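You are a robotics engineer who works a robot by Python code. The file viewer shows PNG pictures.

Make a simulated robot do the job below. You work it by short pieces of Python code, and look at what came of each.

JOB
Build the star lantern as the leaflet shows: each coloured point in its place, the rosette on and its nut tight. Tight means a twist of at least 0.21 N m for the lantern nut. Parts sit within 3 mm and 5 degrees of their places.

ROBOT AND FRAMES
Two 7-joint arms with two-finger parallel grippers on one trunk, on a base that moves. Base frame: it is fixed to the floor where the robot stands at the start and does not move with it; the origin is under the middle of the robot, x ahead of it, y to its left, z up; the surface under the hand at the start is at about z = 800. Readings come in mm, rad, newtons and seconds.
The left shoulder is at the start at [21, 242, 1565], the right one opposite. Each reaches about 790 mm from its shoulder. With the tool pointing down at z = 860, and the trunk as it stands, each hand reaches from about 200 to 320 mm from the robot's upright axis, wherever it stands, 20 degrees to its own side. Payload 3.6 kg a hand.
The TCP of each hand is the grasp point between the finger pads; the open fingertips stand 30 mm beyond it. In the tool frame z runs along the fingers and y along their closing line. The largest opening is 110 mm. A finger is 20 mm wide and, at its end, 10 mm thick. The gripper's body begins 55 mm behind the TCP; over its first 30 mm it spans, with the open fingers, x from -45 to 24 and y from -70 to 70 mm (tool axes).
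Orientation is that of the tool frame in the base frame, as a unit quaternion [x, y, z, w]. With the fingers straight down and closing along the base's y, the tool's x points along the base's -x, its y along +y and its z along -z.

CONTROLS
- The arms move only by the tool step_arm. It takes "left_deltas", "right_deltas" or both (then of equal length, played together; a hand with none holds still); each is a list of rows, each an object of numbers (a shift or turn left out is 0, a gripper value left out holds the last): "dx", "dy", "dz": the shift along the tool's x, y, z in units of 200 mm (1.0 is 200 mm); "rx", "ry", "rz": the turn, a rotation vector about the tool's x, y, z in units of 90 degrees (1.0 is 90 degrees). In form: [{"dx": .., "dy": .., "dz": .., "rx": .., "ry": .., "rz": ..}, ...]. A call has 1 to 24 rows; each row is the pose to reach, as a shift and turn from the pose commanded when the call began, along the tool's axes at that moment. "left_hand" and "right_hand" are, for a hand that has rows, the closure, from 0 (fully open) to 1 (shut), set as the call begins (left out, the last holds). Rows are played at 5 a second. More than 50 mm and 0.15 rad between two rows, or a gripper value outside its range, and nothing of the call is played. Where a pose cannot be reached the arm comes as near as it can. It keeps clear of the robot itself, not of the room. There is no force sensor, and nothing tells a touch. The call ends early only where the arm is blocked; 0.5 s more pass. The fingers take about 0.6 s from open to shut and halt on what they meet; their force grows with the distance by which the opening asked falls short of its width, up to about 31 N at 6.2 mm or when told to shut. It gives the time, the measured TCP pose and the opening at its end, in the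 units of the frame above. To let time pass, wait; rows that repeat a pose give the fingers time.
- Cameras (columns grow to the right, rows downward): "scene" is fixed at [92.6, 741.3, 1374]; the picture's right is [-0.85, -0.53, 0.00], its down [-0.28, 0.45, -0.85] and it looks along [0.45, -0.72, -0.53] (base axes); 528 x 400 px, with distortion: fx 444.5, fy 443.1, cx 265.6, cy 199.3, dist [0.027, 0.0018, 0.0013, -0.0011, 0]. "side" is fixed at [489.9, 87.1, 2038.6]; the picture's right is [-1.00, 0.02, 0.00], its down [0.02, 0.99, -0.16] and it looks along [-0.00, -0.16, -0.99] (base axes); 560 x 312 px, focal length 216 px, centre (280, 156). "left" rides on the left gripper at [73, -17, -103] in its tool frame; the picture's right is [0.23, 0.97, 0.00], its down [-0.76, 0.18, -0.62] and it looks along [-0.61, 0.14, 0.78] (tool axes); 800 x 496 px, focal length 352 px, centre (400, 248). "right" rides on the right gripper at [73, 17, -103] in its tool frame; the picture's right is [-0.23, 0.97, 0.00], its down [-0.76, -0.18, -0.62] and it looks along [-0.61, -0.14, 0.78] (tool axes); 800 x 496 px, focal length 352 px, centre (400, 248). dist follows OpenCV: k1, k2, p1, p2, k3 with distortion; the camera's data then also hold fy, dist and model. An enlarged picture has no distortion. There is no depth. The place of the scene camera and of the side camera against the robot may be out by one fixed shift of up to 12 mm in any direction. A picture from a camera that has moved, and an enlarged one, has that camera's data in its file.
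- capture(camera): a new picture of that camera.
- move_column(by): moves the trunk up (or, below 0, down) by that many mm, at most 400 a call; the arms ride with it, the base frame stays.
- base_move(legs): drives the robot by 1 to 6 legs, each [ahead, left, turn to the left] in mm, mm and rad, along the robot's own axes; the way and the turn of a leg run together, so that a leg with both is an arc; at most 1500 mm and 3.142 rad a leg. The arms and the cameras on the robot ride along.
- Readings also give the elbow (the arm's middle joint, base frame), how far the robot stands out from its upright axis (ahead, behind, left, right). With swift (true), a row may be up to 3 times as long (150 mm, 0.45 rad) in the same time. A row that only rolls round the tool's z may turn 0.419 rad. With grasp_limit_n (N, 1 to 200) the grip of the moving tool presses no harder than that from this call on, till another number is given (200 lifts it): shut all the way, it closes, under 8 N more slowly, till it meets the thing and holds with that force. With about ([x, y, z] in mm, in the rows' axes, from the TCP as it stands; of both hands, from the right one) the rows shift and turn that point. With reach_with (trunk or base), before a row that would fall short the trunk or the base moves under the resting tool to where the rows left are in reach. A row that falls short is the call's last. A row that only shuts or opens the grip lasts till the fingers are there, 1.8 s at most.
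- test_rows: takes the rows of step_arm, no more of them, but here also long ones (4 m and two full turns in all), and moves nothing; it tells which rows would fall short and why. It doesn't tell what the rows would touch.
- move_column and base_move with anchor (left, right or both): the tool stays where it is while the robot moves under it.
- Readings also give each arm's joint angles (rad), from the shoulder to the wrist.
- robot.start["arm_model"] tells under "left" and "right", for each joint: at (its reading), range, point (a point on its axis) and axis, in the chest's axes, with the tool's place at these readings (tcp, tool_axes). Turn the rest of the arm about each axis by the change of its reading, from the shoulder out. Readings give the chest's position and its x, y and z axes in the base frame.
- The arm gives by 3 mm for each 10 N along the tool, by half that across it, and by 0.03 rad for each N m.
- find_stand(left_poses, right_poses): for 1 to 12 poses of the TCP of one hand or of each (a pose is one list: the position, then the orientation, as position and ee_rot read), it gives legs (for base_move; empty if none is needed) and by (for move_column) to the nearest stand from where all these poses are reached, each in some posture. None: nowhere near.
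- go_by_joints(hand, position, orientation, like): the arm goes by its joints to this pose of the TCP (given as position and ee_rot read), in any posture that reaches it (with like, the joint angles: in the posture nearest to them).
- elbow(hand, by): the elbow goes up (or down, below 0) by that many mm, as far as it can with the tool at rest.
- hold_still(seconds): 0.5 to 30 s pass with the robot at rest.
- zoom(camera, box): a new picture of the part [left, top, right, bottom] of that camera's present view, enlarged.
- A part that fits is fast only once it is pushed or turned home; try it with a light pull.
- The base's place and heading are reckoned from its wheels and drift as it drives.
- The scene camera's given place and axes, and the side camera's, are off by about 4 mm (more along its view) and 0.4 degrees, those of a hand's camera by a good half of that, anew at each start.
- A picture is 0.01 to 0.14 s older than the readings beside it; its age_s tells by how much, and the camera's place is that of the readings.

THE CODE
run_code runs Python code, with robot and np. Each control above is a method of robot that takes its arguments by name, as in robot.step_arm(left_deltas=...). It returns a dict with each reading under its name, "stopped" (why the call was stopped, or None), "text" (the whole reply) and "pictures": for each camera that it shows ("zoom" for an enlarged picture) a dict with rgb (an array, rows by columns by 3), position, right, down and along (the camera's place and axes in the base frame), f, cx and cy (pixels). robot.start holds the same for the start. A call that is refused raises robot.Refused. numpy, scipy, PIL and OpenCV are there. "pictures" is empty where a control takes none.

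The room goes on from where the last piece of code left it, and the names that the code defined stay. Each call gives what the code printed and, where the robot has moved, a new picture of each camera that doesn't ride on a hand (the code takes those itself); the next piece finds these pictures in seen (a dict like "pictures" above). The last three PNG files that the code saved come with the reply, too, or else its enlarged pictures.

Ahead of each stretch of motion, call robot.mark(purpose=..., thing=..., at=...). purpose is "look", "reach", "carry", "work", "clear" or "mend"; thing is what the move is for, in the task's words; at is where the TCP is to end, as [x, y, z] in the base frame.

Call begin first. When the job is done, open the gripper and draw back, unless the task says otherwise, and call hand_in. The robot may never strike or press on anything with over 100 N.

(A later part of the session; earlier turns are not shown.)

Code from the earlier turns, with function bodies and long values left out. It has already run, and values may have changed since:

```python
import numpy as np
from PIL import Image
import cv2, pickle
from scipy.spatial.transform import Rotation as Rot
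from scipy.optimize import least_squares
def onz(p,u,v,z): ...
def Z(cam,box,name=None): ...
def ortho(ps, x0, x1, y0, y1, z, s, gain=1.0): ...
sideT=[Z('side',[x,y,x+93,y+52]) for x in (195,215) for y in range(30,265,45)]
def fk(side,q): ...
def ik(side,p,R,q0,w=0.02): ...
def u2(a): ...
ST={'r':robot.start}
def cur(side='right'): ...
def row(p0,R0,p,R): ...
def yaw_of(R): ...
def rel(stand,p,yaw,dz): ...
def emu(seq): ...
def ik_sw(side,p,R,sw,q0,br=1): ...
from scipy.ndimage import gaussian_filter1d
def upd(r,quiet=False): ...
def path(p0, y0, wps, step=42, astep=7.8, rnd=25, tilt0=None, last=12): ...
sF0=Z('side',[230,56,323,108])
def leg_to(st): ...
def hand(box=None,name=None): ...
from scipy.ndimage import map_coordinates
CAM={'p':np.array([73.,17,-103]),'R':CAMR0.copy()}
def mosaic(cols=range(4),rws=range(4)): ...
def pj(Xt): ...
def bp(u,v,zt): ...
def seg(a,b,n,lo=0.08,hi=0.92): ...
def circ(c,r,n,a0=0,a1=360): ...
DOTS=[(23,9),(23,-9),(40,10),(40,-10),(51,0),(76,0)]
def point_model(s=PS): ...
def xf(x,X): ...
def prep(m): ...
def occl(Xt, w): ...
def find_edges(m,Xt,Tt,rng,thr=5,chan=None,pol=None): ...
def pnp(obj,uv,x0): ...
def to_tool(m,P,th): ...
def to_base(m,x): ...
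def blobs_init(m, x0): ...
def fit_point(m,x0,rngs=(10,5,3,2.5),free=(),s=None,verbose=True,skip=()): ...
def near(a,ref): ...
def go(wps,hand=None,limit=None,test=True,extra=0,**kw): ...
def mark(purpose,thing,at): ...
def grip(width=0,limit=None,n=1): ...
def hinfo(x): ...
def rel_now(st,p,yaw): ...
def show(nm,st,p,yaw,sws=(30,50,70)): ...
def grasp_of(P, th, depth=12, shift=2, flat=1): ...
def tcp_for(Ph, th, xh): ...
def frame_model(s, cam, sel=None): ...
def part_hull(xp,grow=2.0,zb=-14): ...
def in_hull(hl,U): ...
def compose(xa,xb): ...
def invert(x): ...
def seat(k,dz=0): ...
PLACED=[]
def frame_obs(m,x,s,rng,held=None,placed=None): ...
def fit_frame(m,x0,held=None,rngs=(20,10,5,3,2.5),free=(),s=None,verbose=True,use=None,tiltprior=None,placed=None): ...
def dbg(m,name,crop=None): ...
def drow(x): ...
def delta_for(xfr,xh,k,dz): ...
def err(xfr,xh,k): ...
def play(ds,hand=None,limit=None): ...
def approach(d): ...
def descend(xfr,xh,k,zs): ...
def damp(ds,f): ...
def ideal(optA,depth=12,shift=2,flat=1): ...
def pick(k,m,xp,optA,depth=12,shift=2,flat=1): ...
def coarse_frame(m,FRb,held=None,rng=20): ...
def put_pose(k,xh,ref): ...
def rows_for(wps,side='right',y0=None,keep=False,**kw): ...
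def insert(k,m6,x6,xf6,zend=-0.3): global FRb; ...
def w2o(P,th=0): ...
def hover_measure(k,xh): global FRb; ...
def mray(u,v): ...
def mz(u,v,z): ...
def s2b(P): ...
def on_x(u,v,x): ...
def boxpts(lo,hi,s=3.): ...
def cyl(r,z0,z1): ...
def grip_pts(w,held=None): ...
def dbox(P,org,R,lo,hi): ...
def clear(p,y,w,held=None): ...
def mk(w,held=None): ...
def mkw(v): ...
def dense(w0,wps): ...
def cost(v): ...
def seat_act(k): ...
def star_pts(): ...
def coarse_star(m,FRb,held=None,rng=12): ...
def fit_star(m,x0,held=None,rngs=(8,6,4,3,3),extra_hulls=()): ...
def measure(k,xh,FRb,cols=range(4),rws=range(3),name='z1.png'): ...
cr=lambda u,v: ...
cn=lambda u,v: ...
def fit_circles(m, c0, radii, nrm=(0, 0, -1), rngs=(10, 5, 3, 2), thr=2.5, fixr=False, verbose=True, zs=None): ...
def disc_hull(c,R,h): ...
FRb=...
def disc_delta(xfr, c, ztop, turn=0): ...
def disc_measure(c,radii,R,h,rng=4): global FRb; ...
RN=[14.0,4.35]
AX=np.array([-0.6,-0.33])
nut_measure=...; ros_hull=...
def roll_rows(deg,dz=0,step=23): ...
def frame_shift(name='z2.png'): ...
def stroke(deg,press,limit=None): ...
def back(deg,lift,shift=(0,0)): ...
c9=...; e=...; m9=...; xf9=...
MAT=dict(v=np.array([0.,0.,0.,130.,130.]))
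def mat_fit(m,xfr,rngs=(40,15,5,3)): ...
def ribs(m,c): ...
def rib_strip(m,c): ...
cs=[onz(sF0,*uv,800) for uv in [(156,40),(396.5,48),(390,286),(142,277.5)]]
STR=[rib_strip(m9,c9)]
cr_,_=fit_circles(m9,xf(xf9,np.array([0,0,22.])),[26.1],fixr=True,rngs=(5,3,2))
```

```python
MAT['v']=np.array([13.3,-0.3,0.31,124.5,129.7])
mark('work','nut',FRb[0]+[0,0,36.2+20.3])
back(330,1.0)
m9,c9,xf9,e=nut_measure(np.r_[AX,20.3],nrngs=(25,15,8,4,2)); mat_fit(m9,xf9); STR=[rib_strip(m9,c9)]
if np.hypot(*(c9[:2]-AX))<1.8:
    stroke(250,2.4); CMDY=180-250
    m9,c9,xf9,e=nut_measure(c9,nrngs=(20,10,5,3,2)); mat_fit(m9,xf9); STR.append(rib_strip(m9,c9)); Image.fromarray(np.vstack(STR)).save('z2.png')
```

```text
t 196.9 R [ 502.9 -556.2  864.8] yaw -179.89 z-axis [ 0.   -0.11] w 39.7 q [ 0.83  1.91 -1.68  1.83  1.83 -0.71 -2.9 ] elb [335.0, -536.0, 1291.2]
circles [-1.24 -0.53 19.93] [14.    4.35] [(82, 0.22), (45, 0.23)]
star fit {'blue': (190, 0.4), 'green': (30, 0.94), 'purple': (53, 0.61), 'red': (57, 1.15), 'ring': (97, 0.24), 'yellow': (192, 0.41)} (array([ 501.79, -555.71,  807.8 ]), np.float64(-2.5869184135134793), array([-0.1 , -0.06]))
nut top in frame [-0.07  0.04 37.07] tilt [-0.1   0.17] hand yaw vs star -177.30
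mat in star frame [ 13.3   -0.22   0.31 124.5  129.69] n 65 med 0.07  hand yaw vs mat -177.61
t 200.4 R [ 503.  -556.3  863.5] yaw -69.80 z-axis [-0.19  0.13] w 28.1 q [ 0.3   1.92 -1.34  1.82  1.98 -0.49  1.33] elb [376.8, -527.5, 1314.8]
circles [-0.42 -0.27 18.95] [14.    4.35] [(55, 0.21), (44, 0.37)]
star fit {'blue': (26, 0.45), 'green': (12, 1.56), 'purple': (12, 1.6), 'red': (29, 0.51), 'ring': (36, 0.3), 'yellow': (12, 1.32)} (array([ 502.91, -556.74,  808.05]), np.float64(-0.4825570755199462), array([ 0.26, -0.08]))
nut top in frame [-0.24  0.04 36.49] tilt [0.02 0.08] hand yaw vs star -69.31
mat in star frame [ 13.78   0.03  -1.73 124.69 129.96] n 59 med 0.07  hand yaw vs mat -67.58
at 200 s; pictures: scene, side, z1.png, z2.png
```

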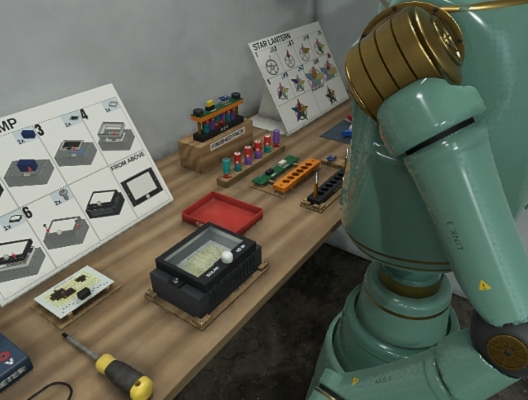

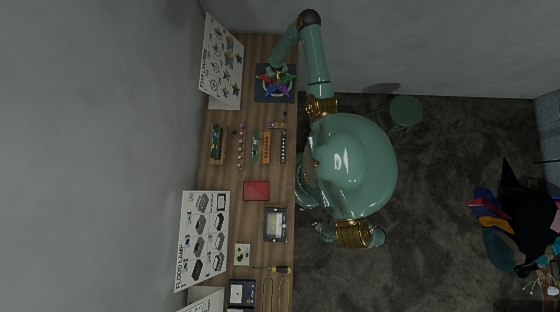

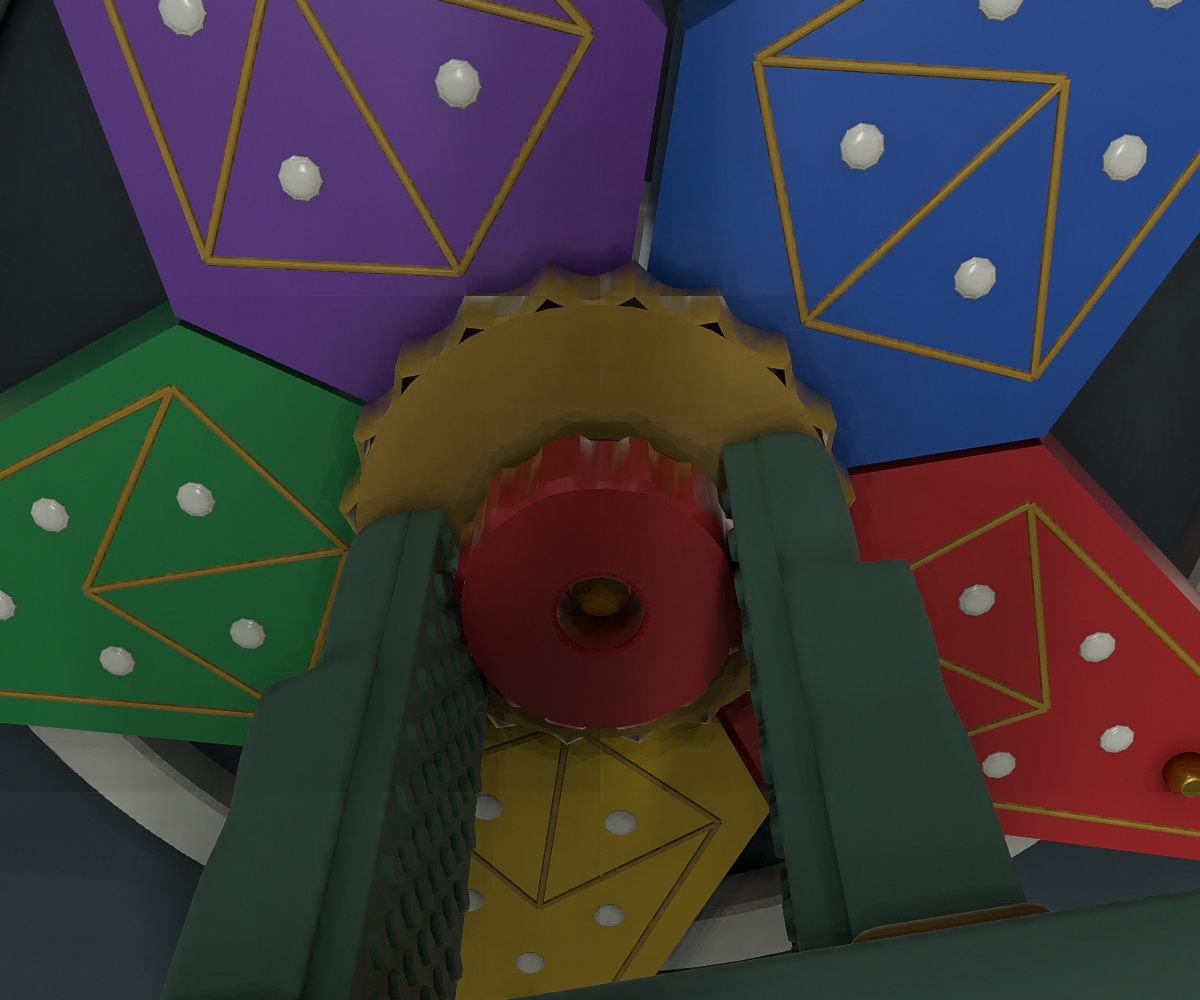

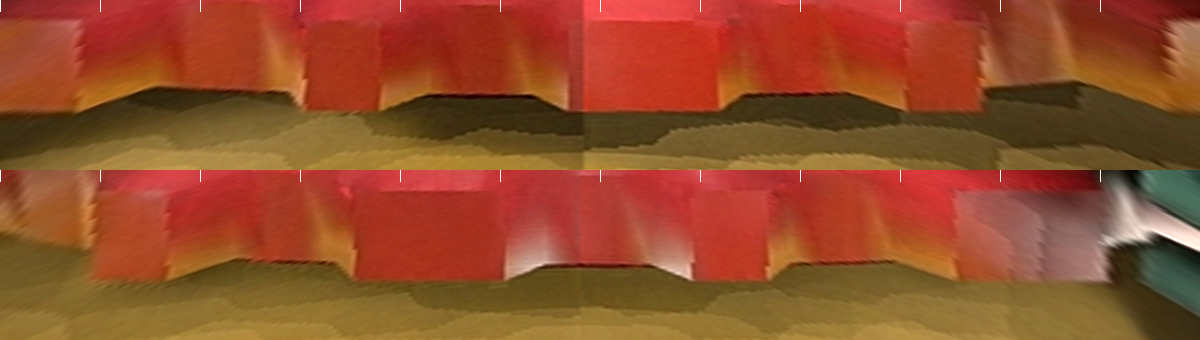

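```python
def refit(m,c,angs=np.arange(-42,7,6)):
    global FRb
    hl=disc_hull(c,15,14); best=None
    I=np.sqrt(m['rgb'].astype(np.float32).min(2)); W=cv2.GaussianBlur(I,(0,0),6)-cv2.GaussianBlur(I,(0,0),20); D=np.vstack([xf(seat(k),np.array([(*d,0) for d in DOTS],float)) for k in PLACED])
    for a in angs:
        x0=coarse_star(m,(FRb[0],-2.4+a),hl,rng=3); U=pj(xf(x0,D)); s=np.clip(map_coordinates(W,[U[:,1],U[:,0]],order=1),-1,3).sum()
        if best is None or s>best[0]: best=(s,x0,a)
    x0=best[1]; xfr=fit_star(m,x0,hl,extra_hulls=[ros_hull(x0)]); FRb=to_base(m,xfr)[:2]
    ex=Rot.from_rotvec(xfr[3:]).inv().apply([-1,0,0]); m['yaw_rel']=np.degrees(np.arctan2(ex[1],ex[0])); e=xf(invert(xfr),c)
    print('nut top in frame',e,'hand yaw vs star %.2f'%m['yaw_rel']); return xfr,e
xf9,e=refit(m9,c9)
a=-2.3-FRb[1]; MAT['v']=np.r_[Rot.from_euler('z',a,degrees=True).apply([13.3,-0.2,0])[:2],a,124.5,129.7]; mat_fit(m9,xf9)
frame_shift(); print(ST['r']['text'])
```

```text
star fit {'blue': (133, 0.34), 'green': (175, 0.45), 'purple': (114, 1.09), 'red': (109, 0.63), 'ring': (72, 0.66), 'yellow': (62, 0.5)} (array([ 502.77, -556.51,  807.9 ]), np.float64(-18.984301944067184), array([-0. , -0.1]))
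nut top in frame [ 0.12 -0.14 36.65] hand yaw vs star -50.81
mat in star frame [ 13.04   3.44  16.77 124.66 130.02] n 67 med 0.03  hand yaw vs mat -67.58
t: 200.4
left_position: [214.9, 338.3, 570.4]
left_ee_rot: [-0.479, 0.878, 0.003, 0.001]
left_gripper_width: 110.0
left_joint angles: [-0.592, 0.335, -0.093, 1.485, 0.506, -0.888, 1.114]
left_elbow: [38.4, 302.7, 988.4]
right_position: [503.0, -556.3, 863.5]
right_ee_rot: [0.572, 0.82, 0.0, -0.002]
right_gripper_width: 28.1
right_joint angles: [0.302, 1.92, -1.344, 1.82, 1.976, -0.494, 1.332]
right_elbow: [376.8, -527.5, 1314.8]
right joints allow a turn about the tool's z of: [2.443, -4.363]
trunk travel left (down, up): [-350.0, 413.0]
robot x, y, heading: [217.3, -5.5, 0.21]
stands out: [250.0, 304.0, 402.0, 648.0]
chest position: [253.6, 3.7, 1235.1]
chest axes: [[0.9726, 0.2063, -0.1073], [-0.2075, 0.9782, -0.0002], [0.1049, 0.0224, 0.9942]]
at 200 s; pictures: z2.png
```

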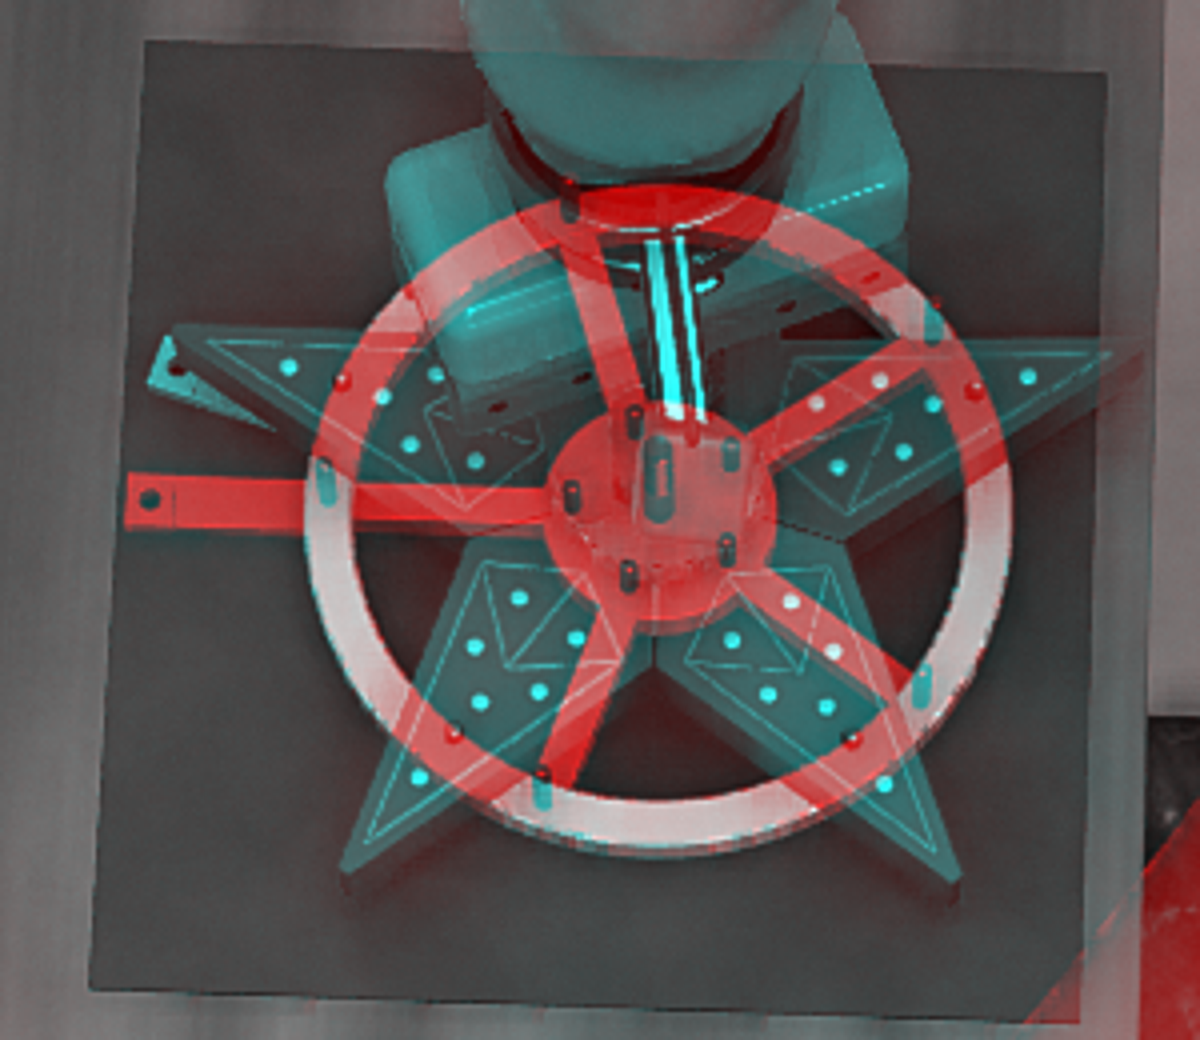

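```python
def state(c,angs=(-18,-12,-6,0,6)):
    m=mosaic(rws=range(3)); c,_=fit_circles(m,c,RN,fixr=True,rngs=(12,6,3,2)); xfr,e=refit(m,c,angs)
    a=-2.3-FRb[1]; MAT['v']=np.r_[Rot.from_euler('z',a,degrees=True).apply([13.4,0,0])[:2],a,124.6,129.9]; v=mat_fit(m,xfr)
    m['star']=-v[2]; m['hand']=m['yaw_rel']-v[2]; print('star vs mat %.2f  hand vs mat %.2f  lag behind aim %.2f deg'%(m['star'],m['hand'],m['hand']-(CMDY+2.35)))
    STR.append(rib_strip(m,c)); Image.fromarray(np.vstack(STR[-4:])).save('z2.png'); Image.fromarray(m['rgb'][200:1200,1000:2200]).save('z1.png')
    return m,c,xfr
mark('mend','lantern, turned back straight by its nut',cur()[0])
rz=lambda deg,dz:np.r_[0,0,dz,0,0,np.radians(deg)]
play([rz(0,-3.5),rz(-5,-3.8),rz(-12,-3.8),rz(-17.5,-3.5),rz(-17.5,0),rz(-17.5,4)]); CMDY+=17.5
m10,c10,xf10=state(c9)
```

```text
t 201.7 R [ 504.3 -557.6  864.6] yaw -52.62 z-axis [-0.15  0.2 ] w 28.1 q [ 0.36  1.91 -1.38  1.81  1.97 -0.52  1.04] elb [375.7, -528.0, 1311.4]
circles [-0.33 -0.25 18.8 ] [14.    4.35] [(56, 0.13), (46, 0.17)]
star fit {'blue': (134, 0.33), 'green': (174, 0.58), 'purple': (116, 1.01), 'red': (109, 0.83), 'ring': (83, 0.6), 'yellow': (61, 0.57)} (array([ 504.23, -557.79,  809.02]), np.float64(-1.7174192033093683), array([-0.09, -0.1 ]))
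nut top in frame [ 0.08 -0.09 36.77] hand yaw vs star -50.90
mat in star frame [ 12.9   -0.15  -0.57 124.65 129.88] n 72 med 0.06  hand yaw vs mat -50.33
star vs mat 0.57  hand vs mat -50.33  lag behind aim -0.18 deg
at 202 s; pictures: scene, side, z2.png, z1.png
```

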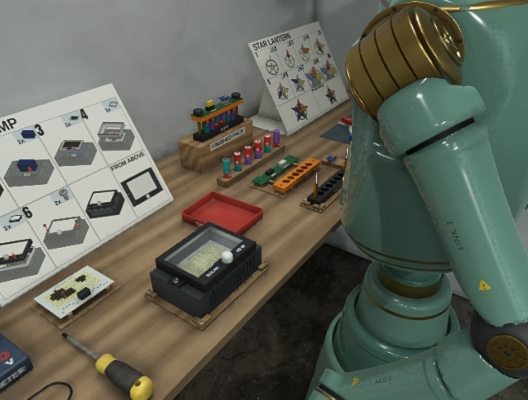

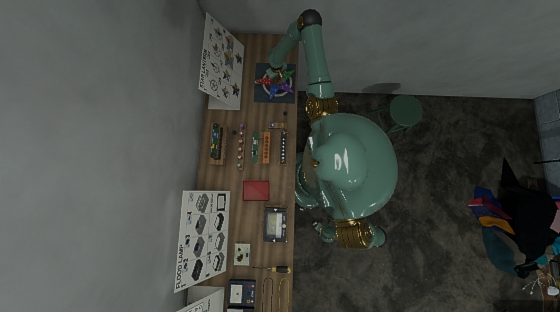

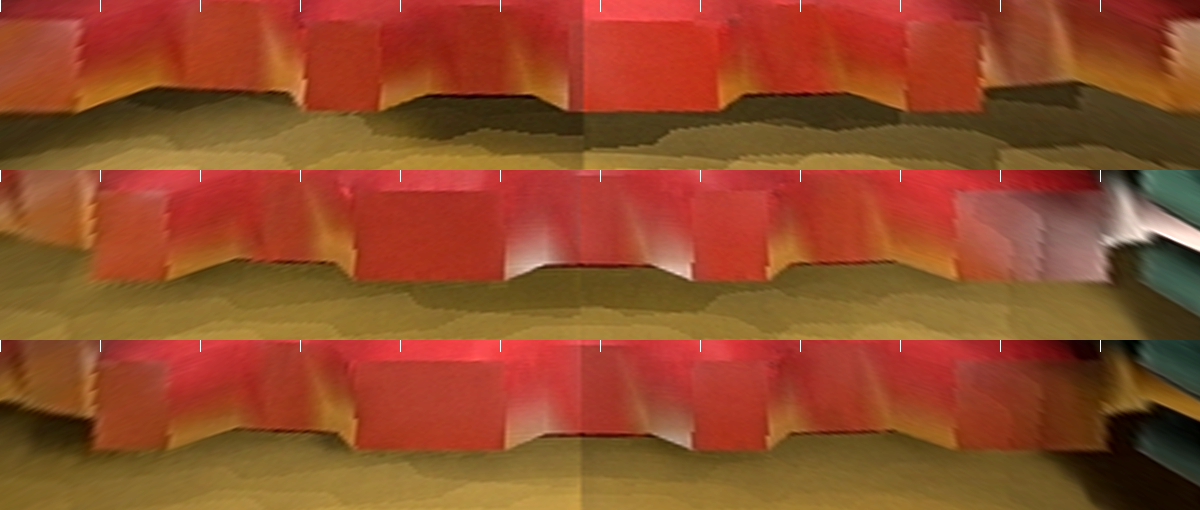

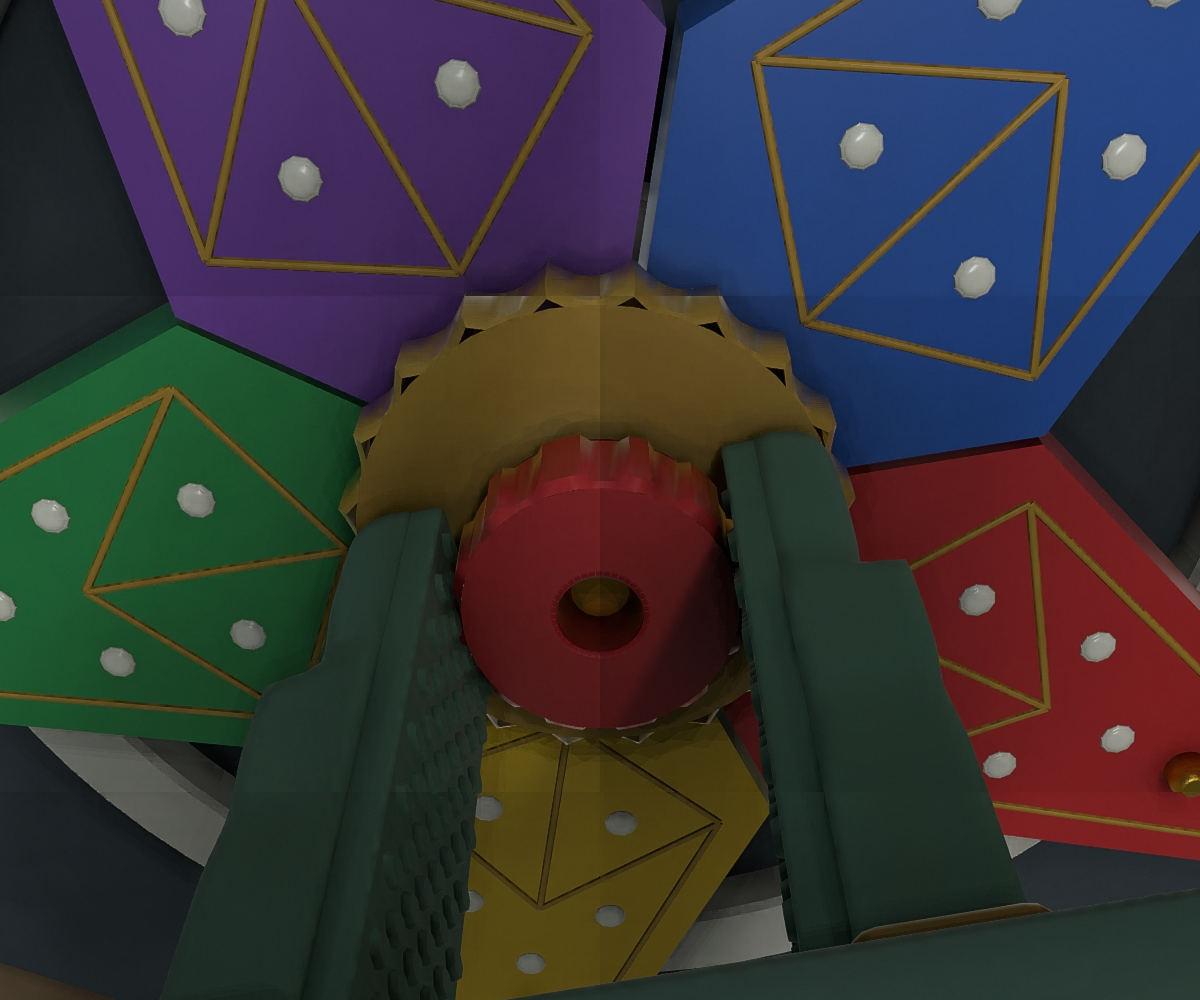

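```python
mark('work','nut',cur()[0])
play([rz(2,0.5),rz(4,0.5),rz(5,0.5)]); CMDY-=5
m11,c11,xf11=state(c10,angs=(-6,0))
```

```text
t 202.6 R [ 504.2 -557.5  864.6] yaw -56.56 z-axis [-0.11 -0.2 ] w 28.1 q [ 0.34  1.92 -1.36  1.82  1.96 -0.51  1.12] elb [378.0, -527.2, 1311.1]
circles [-0.54 -0.3  19.08] [14.    4.35] [(56, 0.2), (46, 0.28)]
star fit {'blue': (134, 0.36), 'green': (166, 0.56), 'purple': (125, 1.04), 'red': (142, 0.84), 'ring': (77, 0.71), 'yellow': (81, 0.58)} (array([ 504.06, -557.91,  809.06]), np.float64(-1.8288862787196563), array([ 0.01, -0.02]))
nut top in frame [ 0.15 -0.26 36.46] hand yaw vs star -54.73
mat in star frame [ 12.89  -0.19  -0.54 124.63 129.9 ] n 69 med 0.10  hand yaw vs mat -54.19
star vs mat 0.54  hand vs mat -54.19  lag behind aim 0.96 deg
at 203 s; pictures: scene, side, z2.png, z1.png
```

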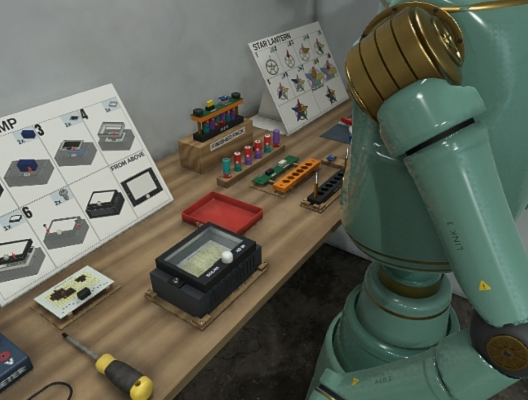

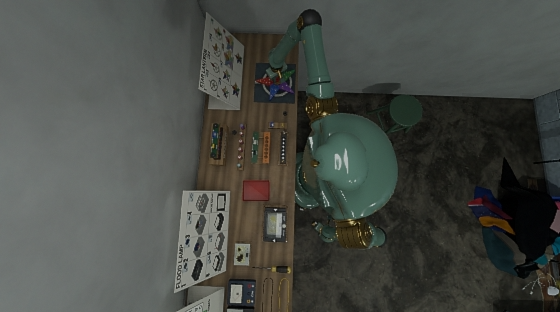

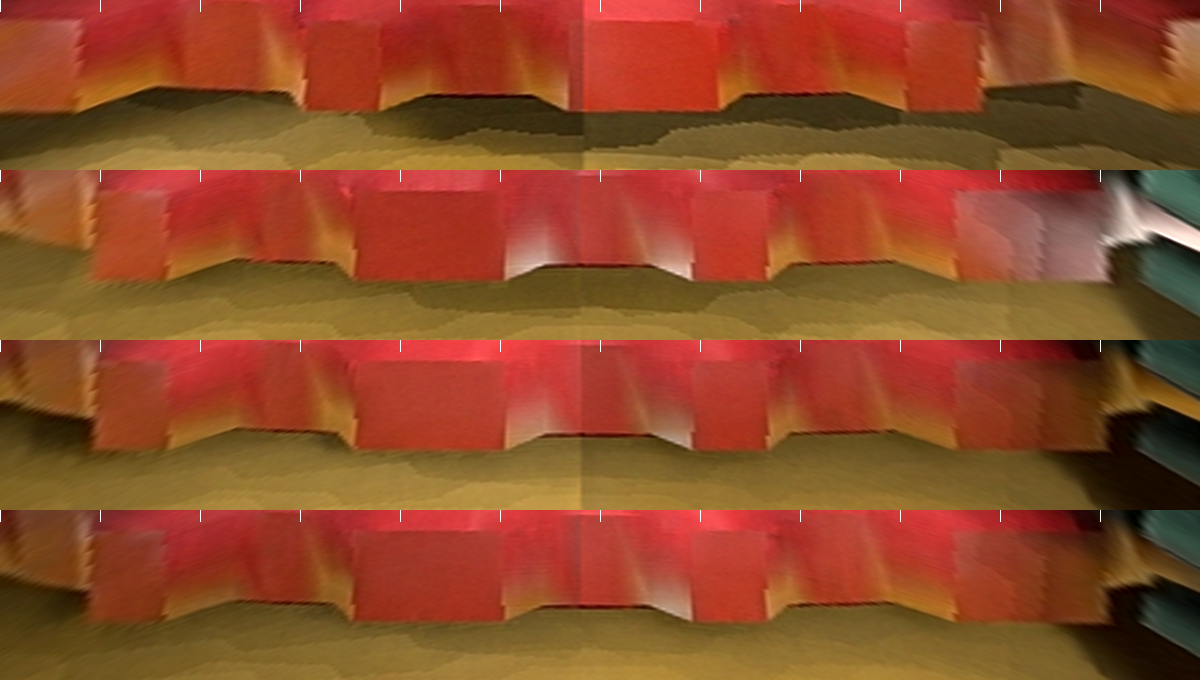

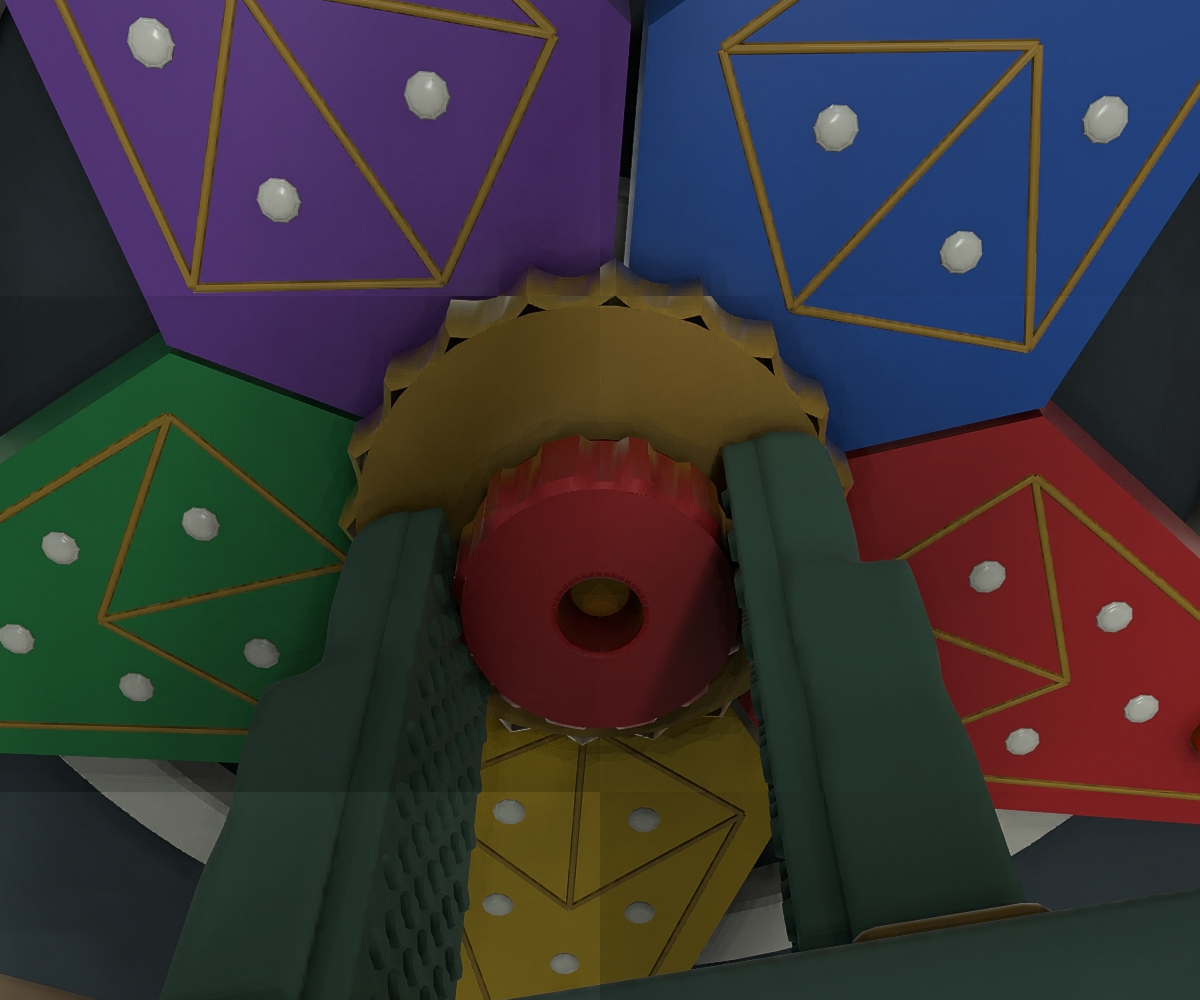

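```python
p0,R0=cur(); end=np.array([462.,-495,985])
mark('clear','nut',end)
play([rz(0,-2.5),rz(0,-5.2)])
m12,c12,xf12=state(c11,angs=(-6,0))
p0,R0=cur(); y0=yaw_of(R0)
rows=[dict(dx=0.)]+rows_for([(p0+[0,0,55],y0),(end,y0)],rnd=18,step=40)
t=robot.test_rows(right_deltas=rows)['text']; print(t)
if 'every row' in t:
    upd(robot.step_arm(right_deltas=rows,right_hand=0.0))
    mF=mosaic(rws=range(3)); Image.fromarray(mF['rgb'][:1400,600:2600]).save('z1.png')
    frame_shift('z2.png'); s=Z('side',[230,56,323,108]); Image.fromarray(np.clip(s['rgb']*1.6,0,255).astype(np.uint8)).resize((1120,624),Image.BICUBIC).save('z3.png')
```

```text
t 203.1 R [ 504.2 -557.4  864.6] yaw -56.87 z-axis [ 0.05 -0.16] w 28.1 q [ 0.33  1.92 -1.36  1.83  1.95 -0.5   1.13] elb [373.3, -528.5, 1313.2]
circles [-0.55 -0.3  19.1 ] [14.    4.35] [(60, 0.21), (46, 0.22)]
star fit {'blue': (134, 0.39), 'green': (165, 0.59), 'purple': (127, 0.98), 'red': (145, 0.83), 'ring': (76, 0.57), 'yellow': (82, 0.62)} (array([ 504.2 , -557.77,  809.05]), np.float64(-1.7175552771026255), array([-0.15, -0.03]))
nut top in frame [ 0.17 -0.29 36.45] hand yaw vs star -55.16
mat in star frame [ 12.95  -0.19  -0.37 124.63 129.94] n 70 med 0.09  hand yaw vs mat -54.79
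star vs mat 0.37  hand vs mat -54.79  lag behind aim 0.36 deg
every row is in reach
t 205.6 R [ 462.2 -492.4  983.9] yaw -57.64 z-axis [-0.1   0.06] w 109.2 q [ 0.36  2.36 -1.33  2.28  2.02 -0.52  1.19] elb [332.3, -470.6, 1429.3]
at 206 s; pictures: scene, side, z1.png, z2.png, z3.png
```

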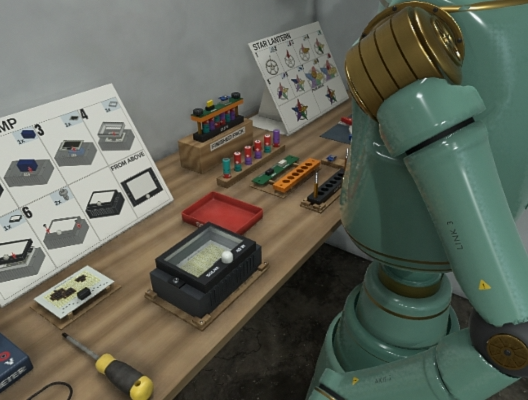

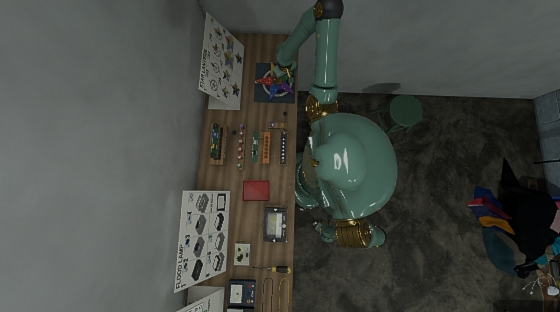

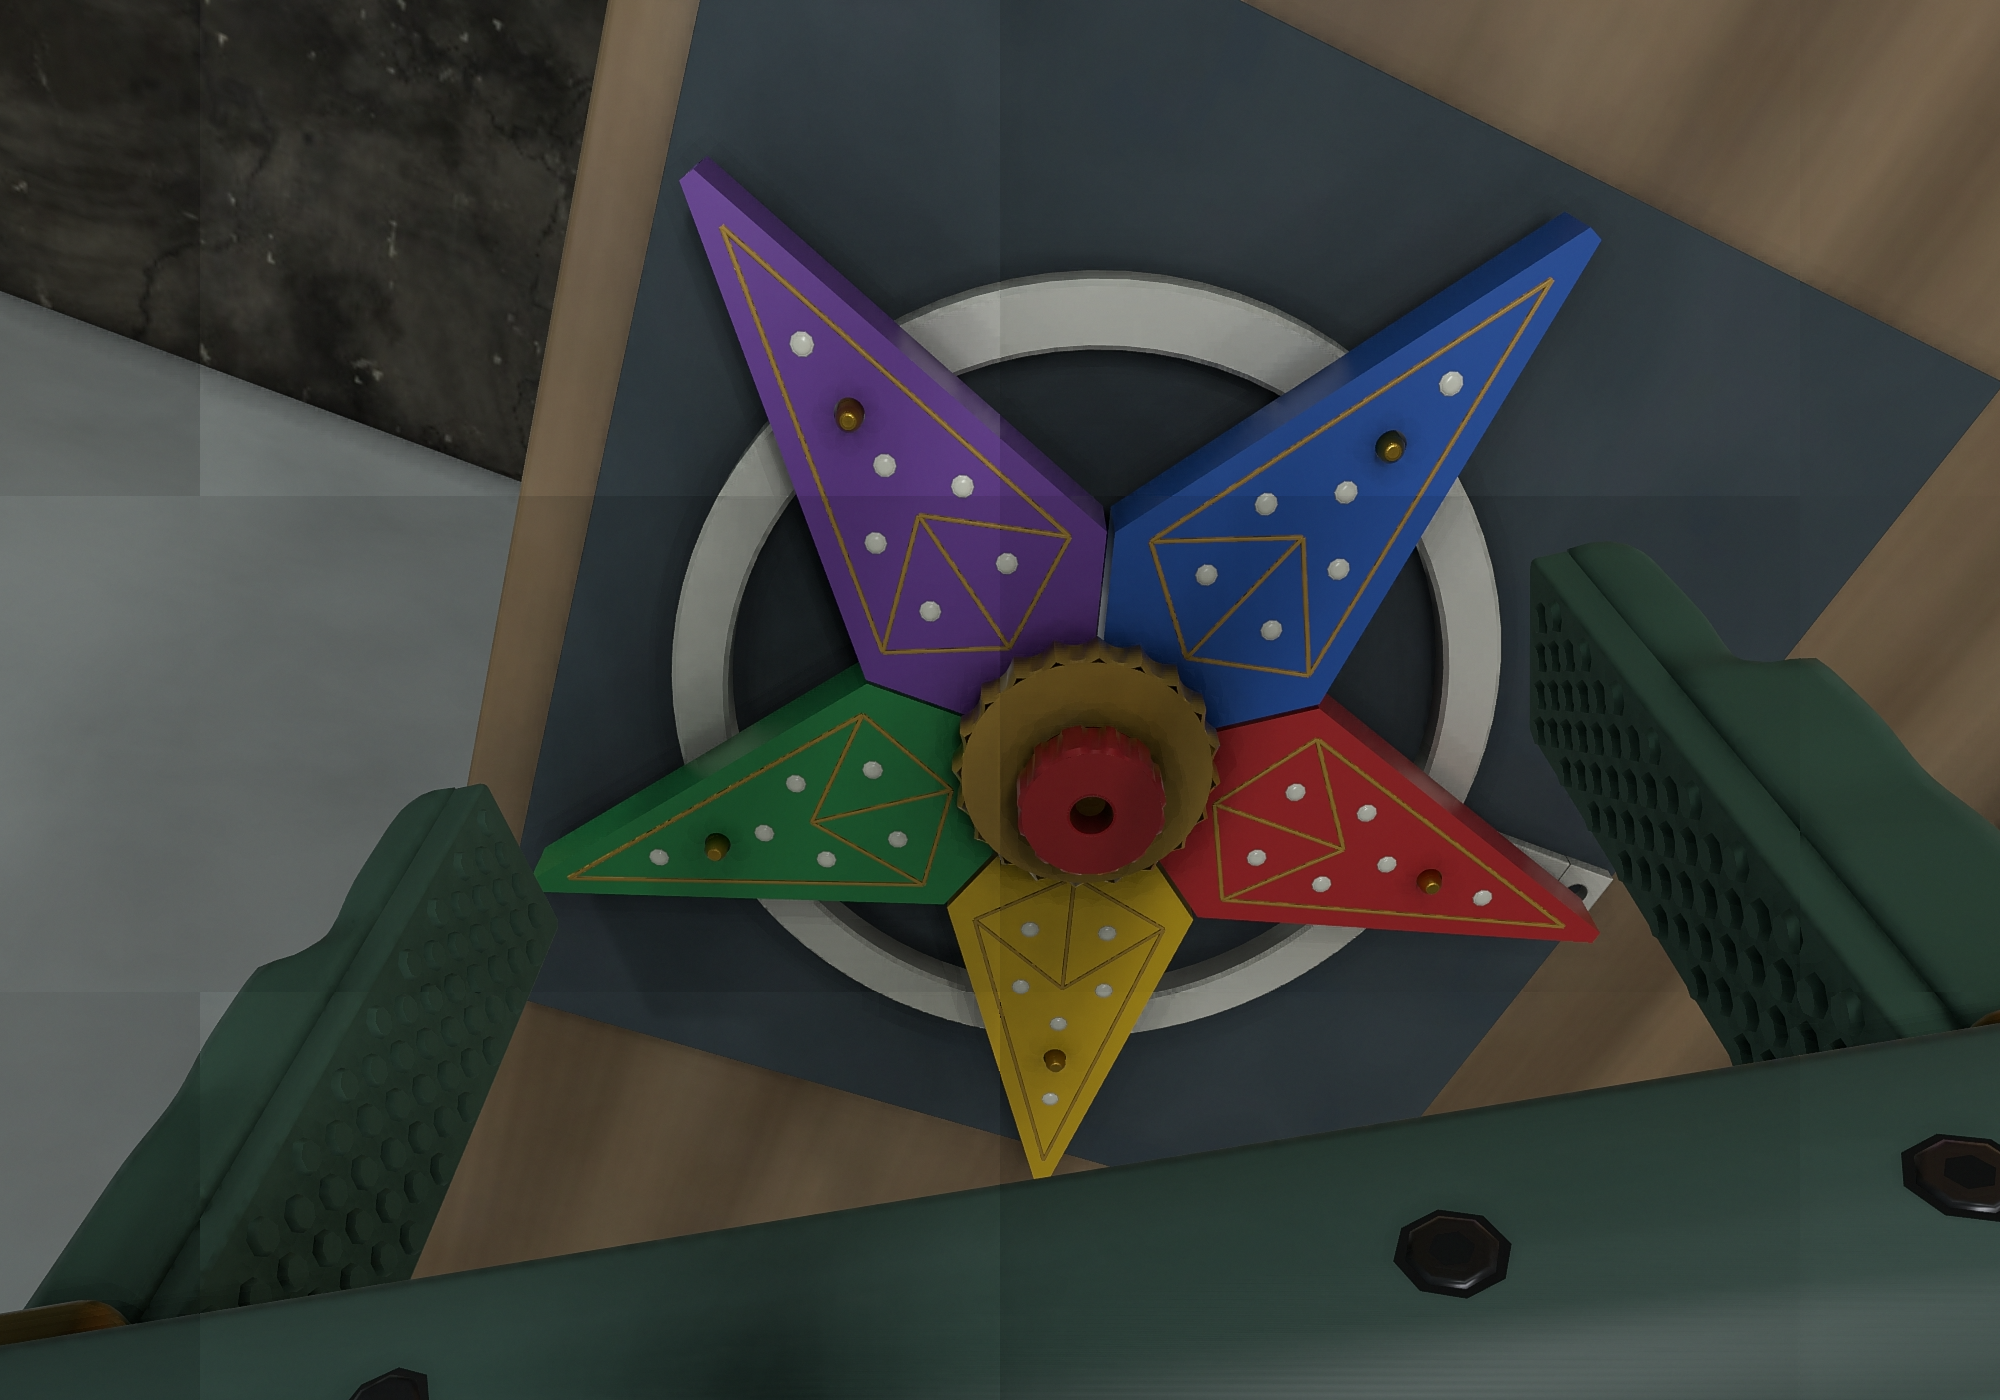

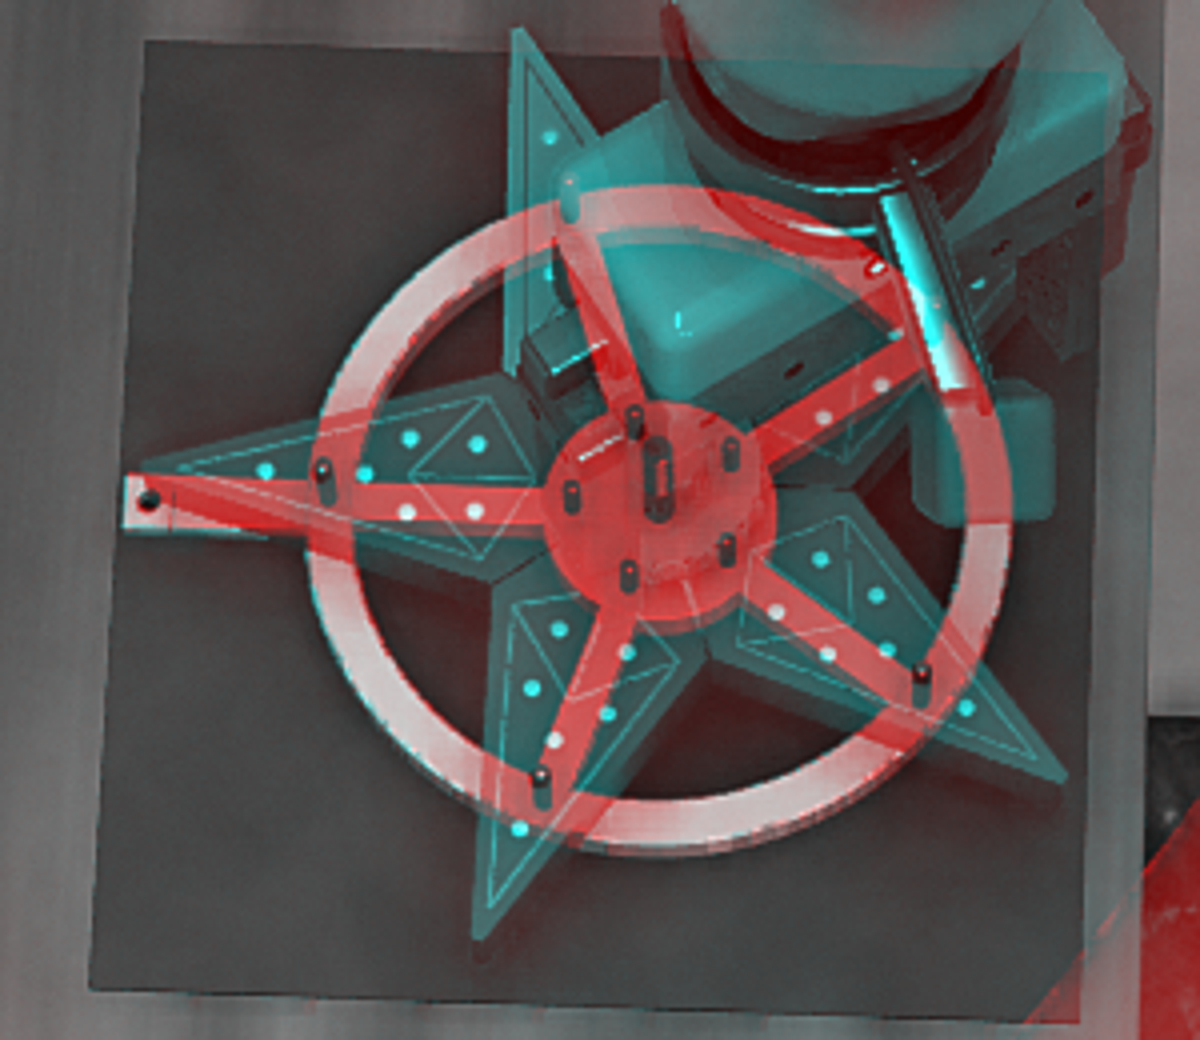

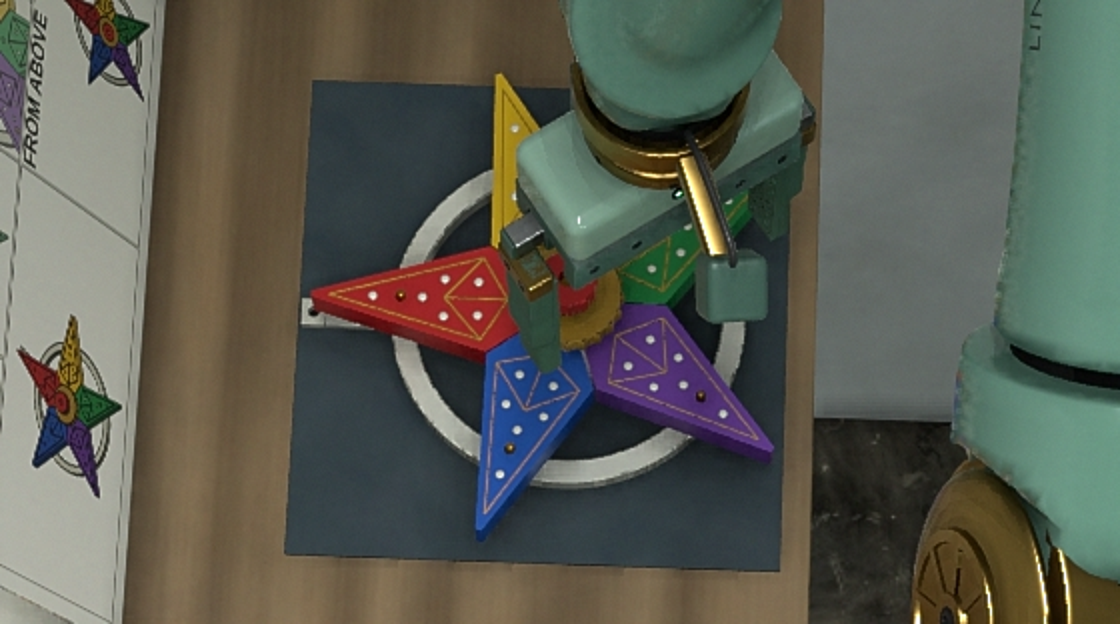

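```python
xF=fit_star(mF,coarse_star(mF,FRb,None,rng=8),None,extra_hulls=[])
for k in PLACED:
    xk,_=fit_point(mF,compose(xF,seat(k)),rngs=(5,3,2.5),skip=('h0','h1','e0','e4','e5'),verbose=False); print(k,end=' '); err(xF,xk,k)
cN,_=fit_circles(mF,xf(xF,np.array([0,0,36.3])),RN,fixr=True,rngs=(6,3,2)); print('nut top',xf(invert(xF),cN))
cR,_=fit_circles(mF,xf(xF,np.array([0,0,22.2])),[26.1],fixr=True,rngs=(4,2)); print('rosette top',xf(invert(xF),cR))
def prof(s): 
    g=s[25:85].astype(float).mean(0); return np.abs(np.gradient(gaussian_filter1d(g,1.5,axis=0),axis=0)).sum(1)[60:1000]
def shift(a,b):
    a=prof(a);b=prof(b); cc=[(a*np.roll(b,-k)).sum() for k in range(-15,16)]; i=int(np.argmax(cc)); return (i-15+0.5*(cc[i-1]-cc[i+1])/(cc[i-1]-2*cc[i]+cc[i+1]))*0.1
S10,S11,S12=[rib_strip(m,c11) for m in (m10,m11,m12)]; print('nut slip in grip (deg)',shift(S10,S11),shift(S11,S12))
sideT2=[Z('side',[x,y,x+93,y+52]) for x in (195,215) for y in range(30,265,45)]
a=ortho(sideT,350,950,-850,600,805,1.1,1.5); b=ortho(sideT2,350,950,-850,600,805,1.1,1.5)
Image.fromarray(np.vstack([b,np.clip(np.abs(a.astype(int)-b)*2,0,255).astype(np.uint8)])).save('z1.png')
```

```text
star fit {'blue': (186, 0.33), 'green': (181, 0.31), 'purple': (183, 0.45), 'red': (195, 0.5), 'ring': (170, 0.36), 'yellow': (166, 0.54)} (array([ 503.38, -555.78,  808.16]), np.float64(-1.9667694244394975), array([-0.23, -0.02]))
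red inner hole off [ 0.67 -0.47 -1.1 ]  outer hole off [ 0.66 -0.39 -0.89]  rot(deg) [-0.39 -0.19  0.08]
yellow inner hole off [-0.16  0.15  0.38]  outer hole off [-0.16 -0.02  0.3 ]  rot(deg) [-0.17  0.08 -0.16]
green inner hole off [-0.08  0.25 -0.63]  outer hole off [-0.09  0.1  -0.18]  rot(deg) [ 0.02 -0.42 -0.14]
purple inner hole off [ 0.23  0.13 -0.07]  outer hole off [0.23 0.06 0.24]  rot(deg) [-0.13 -0.28 -0.06]
blue inner hole off [ 0.26 -0.3  -0.19]  outer hole off [ 0.26 -0.2  -0.  ]  rot(deg) [ 0.32 -0.17  0.09]
circles [-76.19   0.89 139.36] [14.    4.35] [(67, 0.21), (48, 0.09)]
nut top [ 0.27 -0.35 36.25]
circles [-76.08   0.67 153.91] [26.1] [(77, 0.39)]
rosette top [-0.06 -0.37 21.7 ]
nut slip in grip (deg) -0.1417730728139956 0.006222421540256565
at 206 s; pictures: z1.png
```

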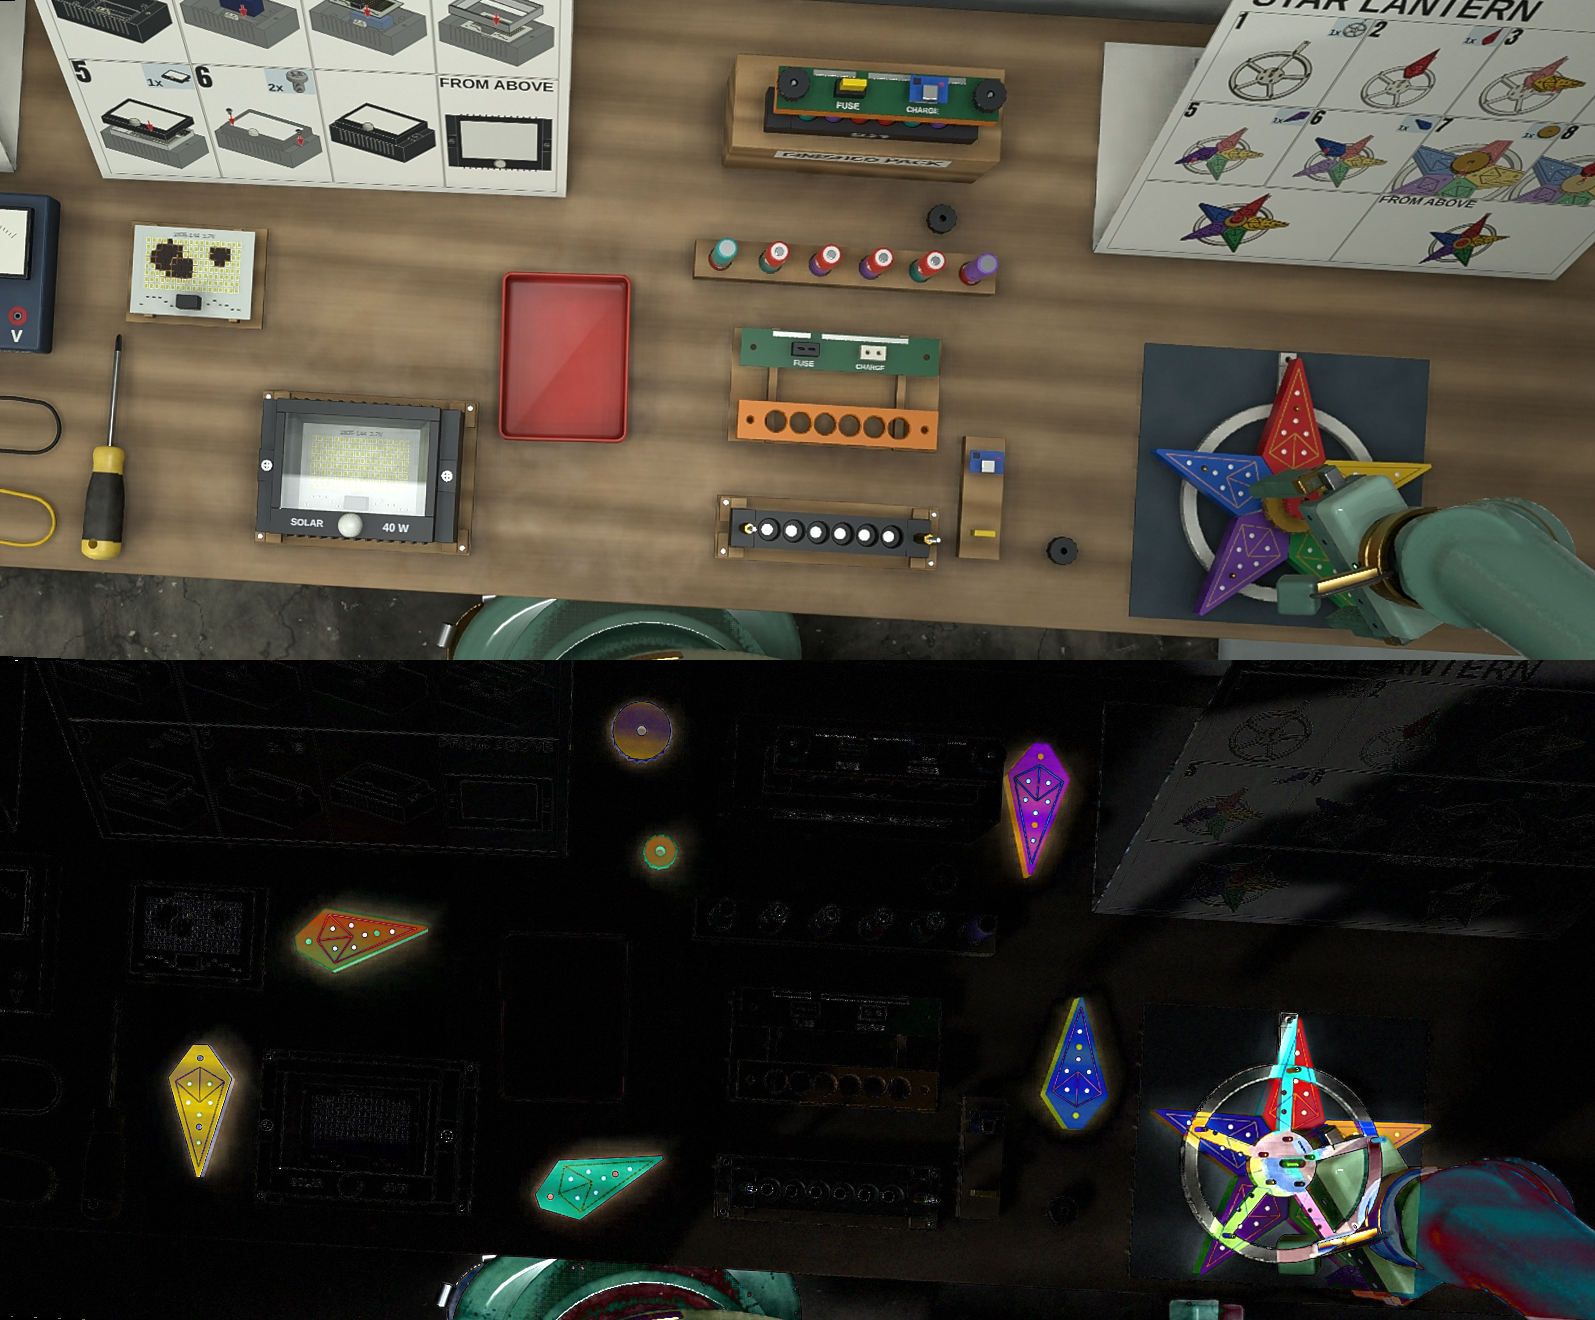

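Request:
hand_in()

```text
Handed in.
```

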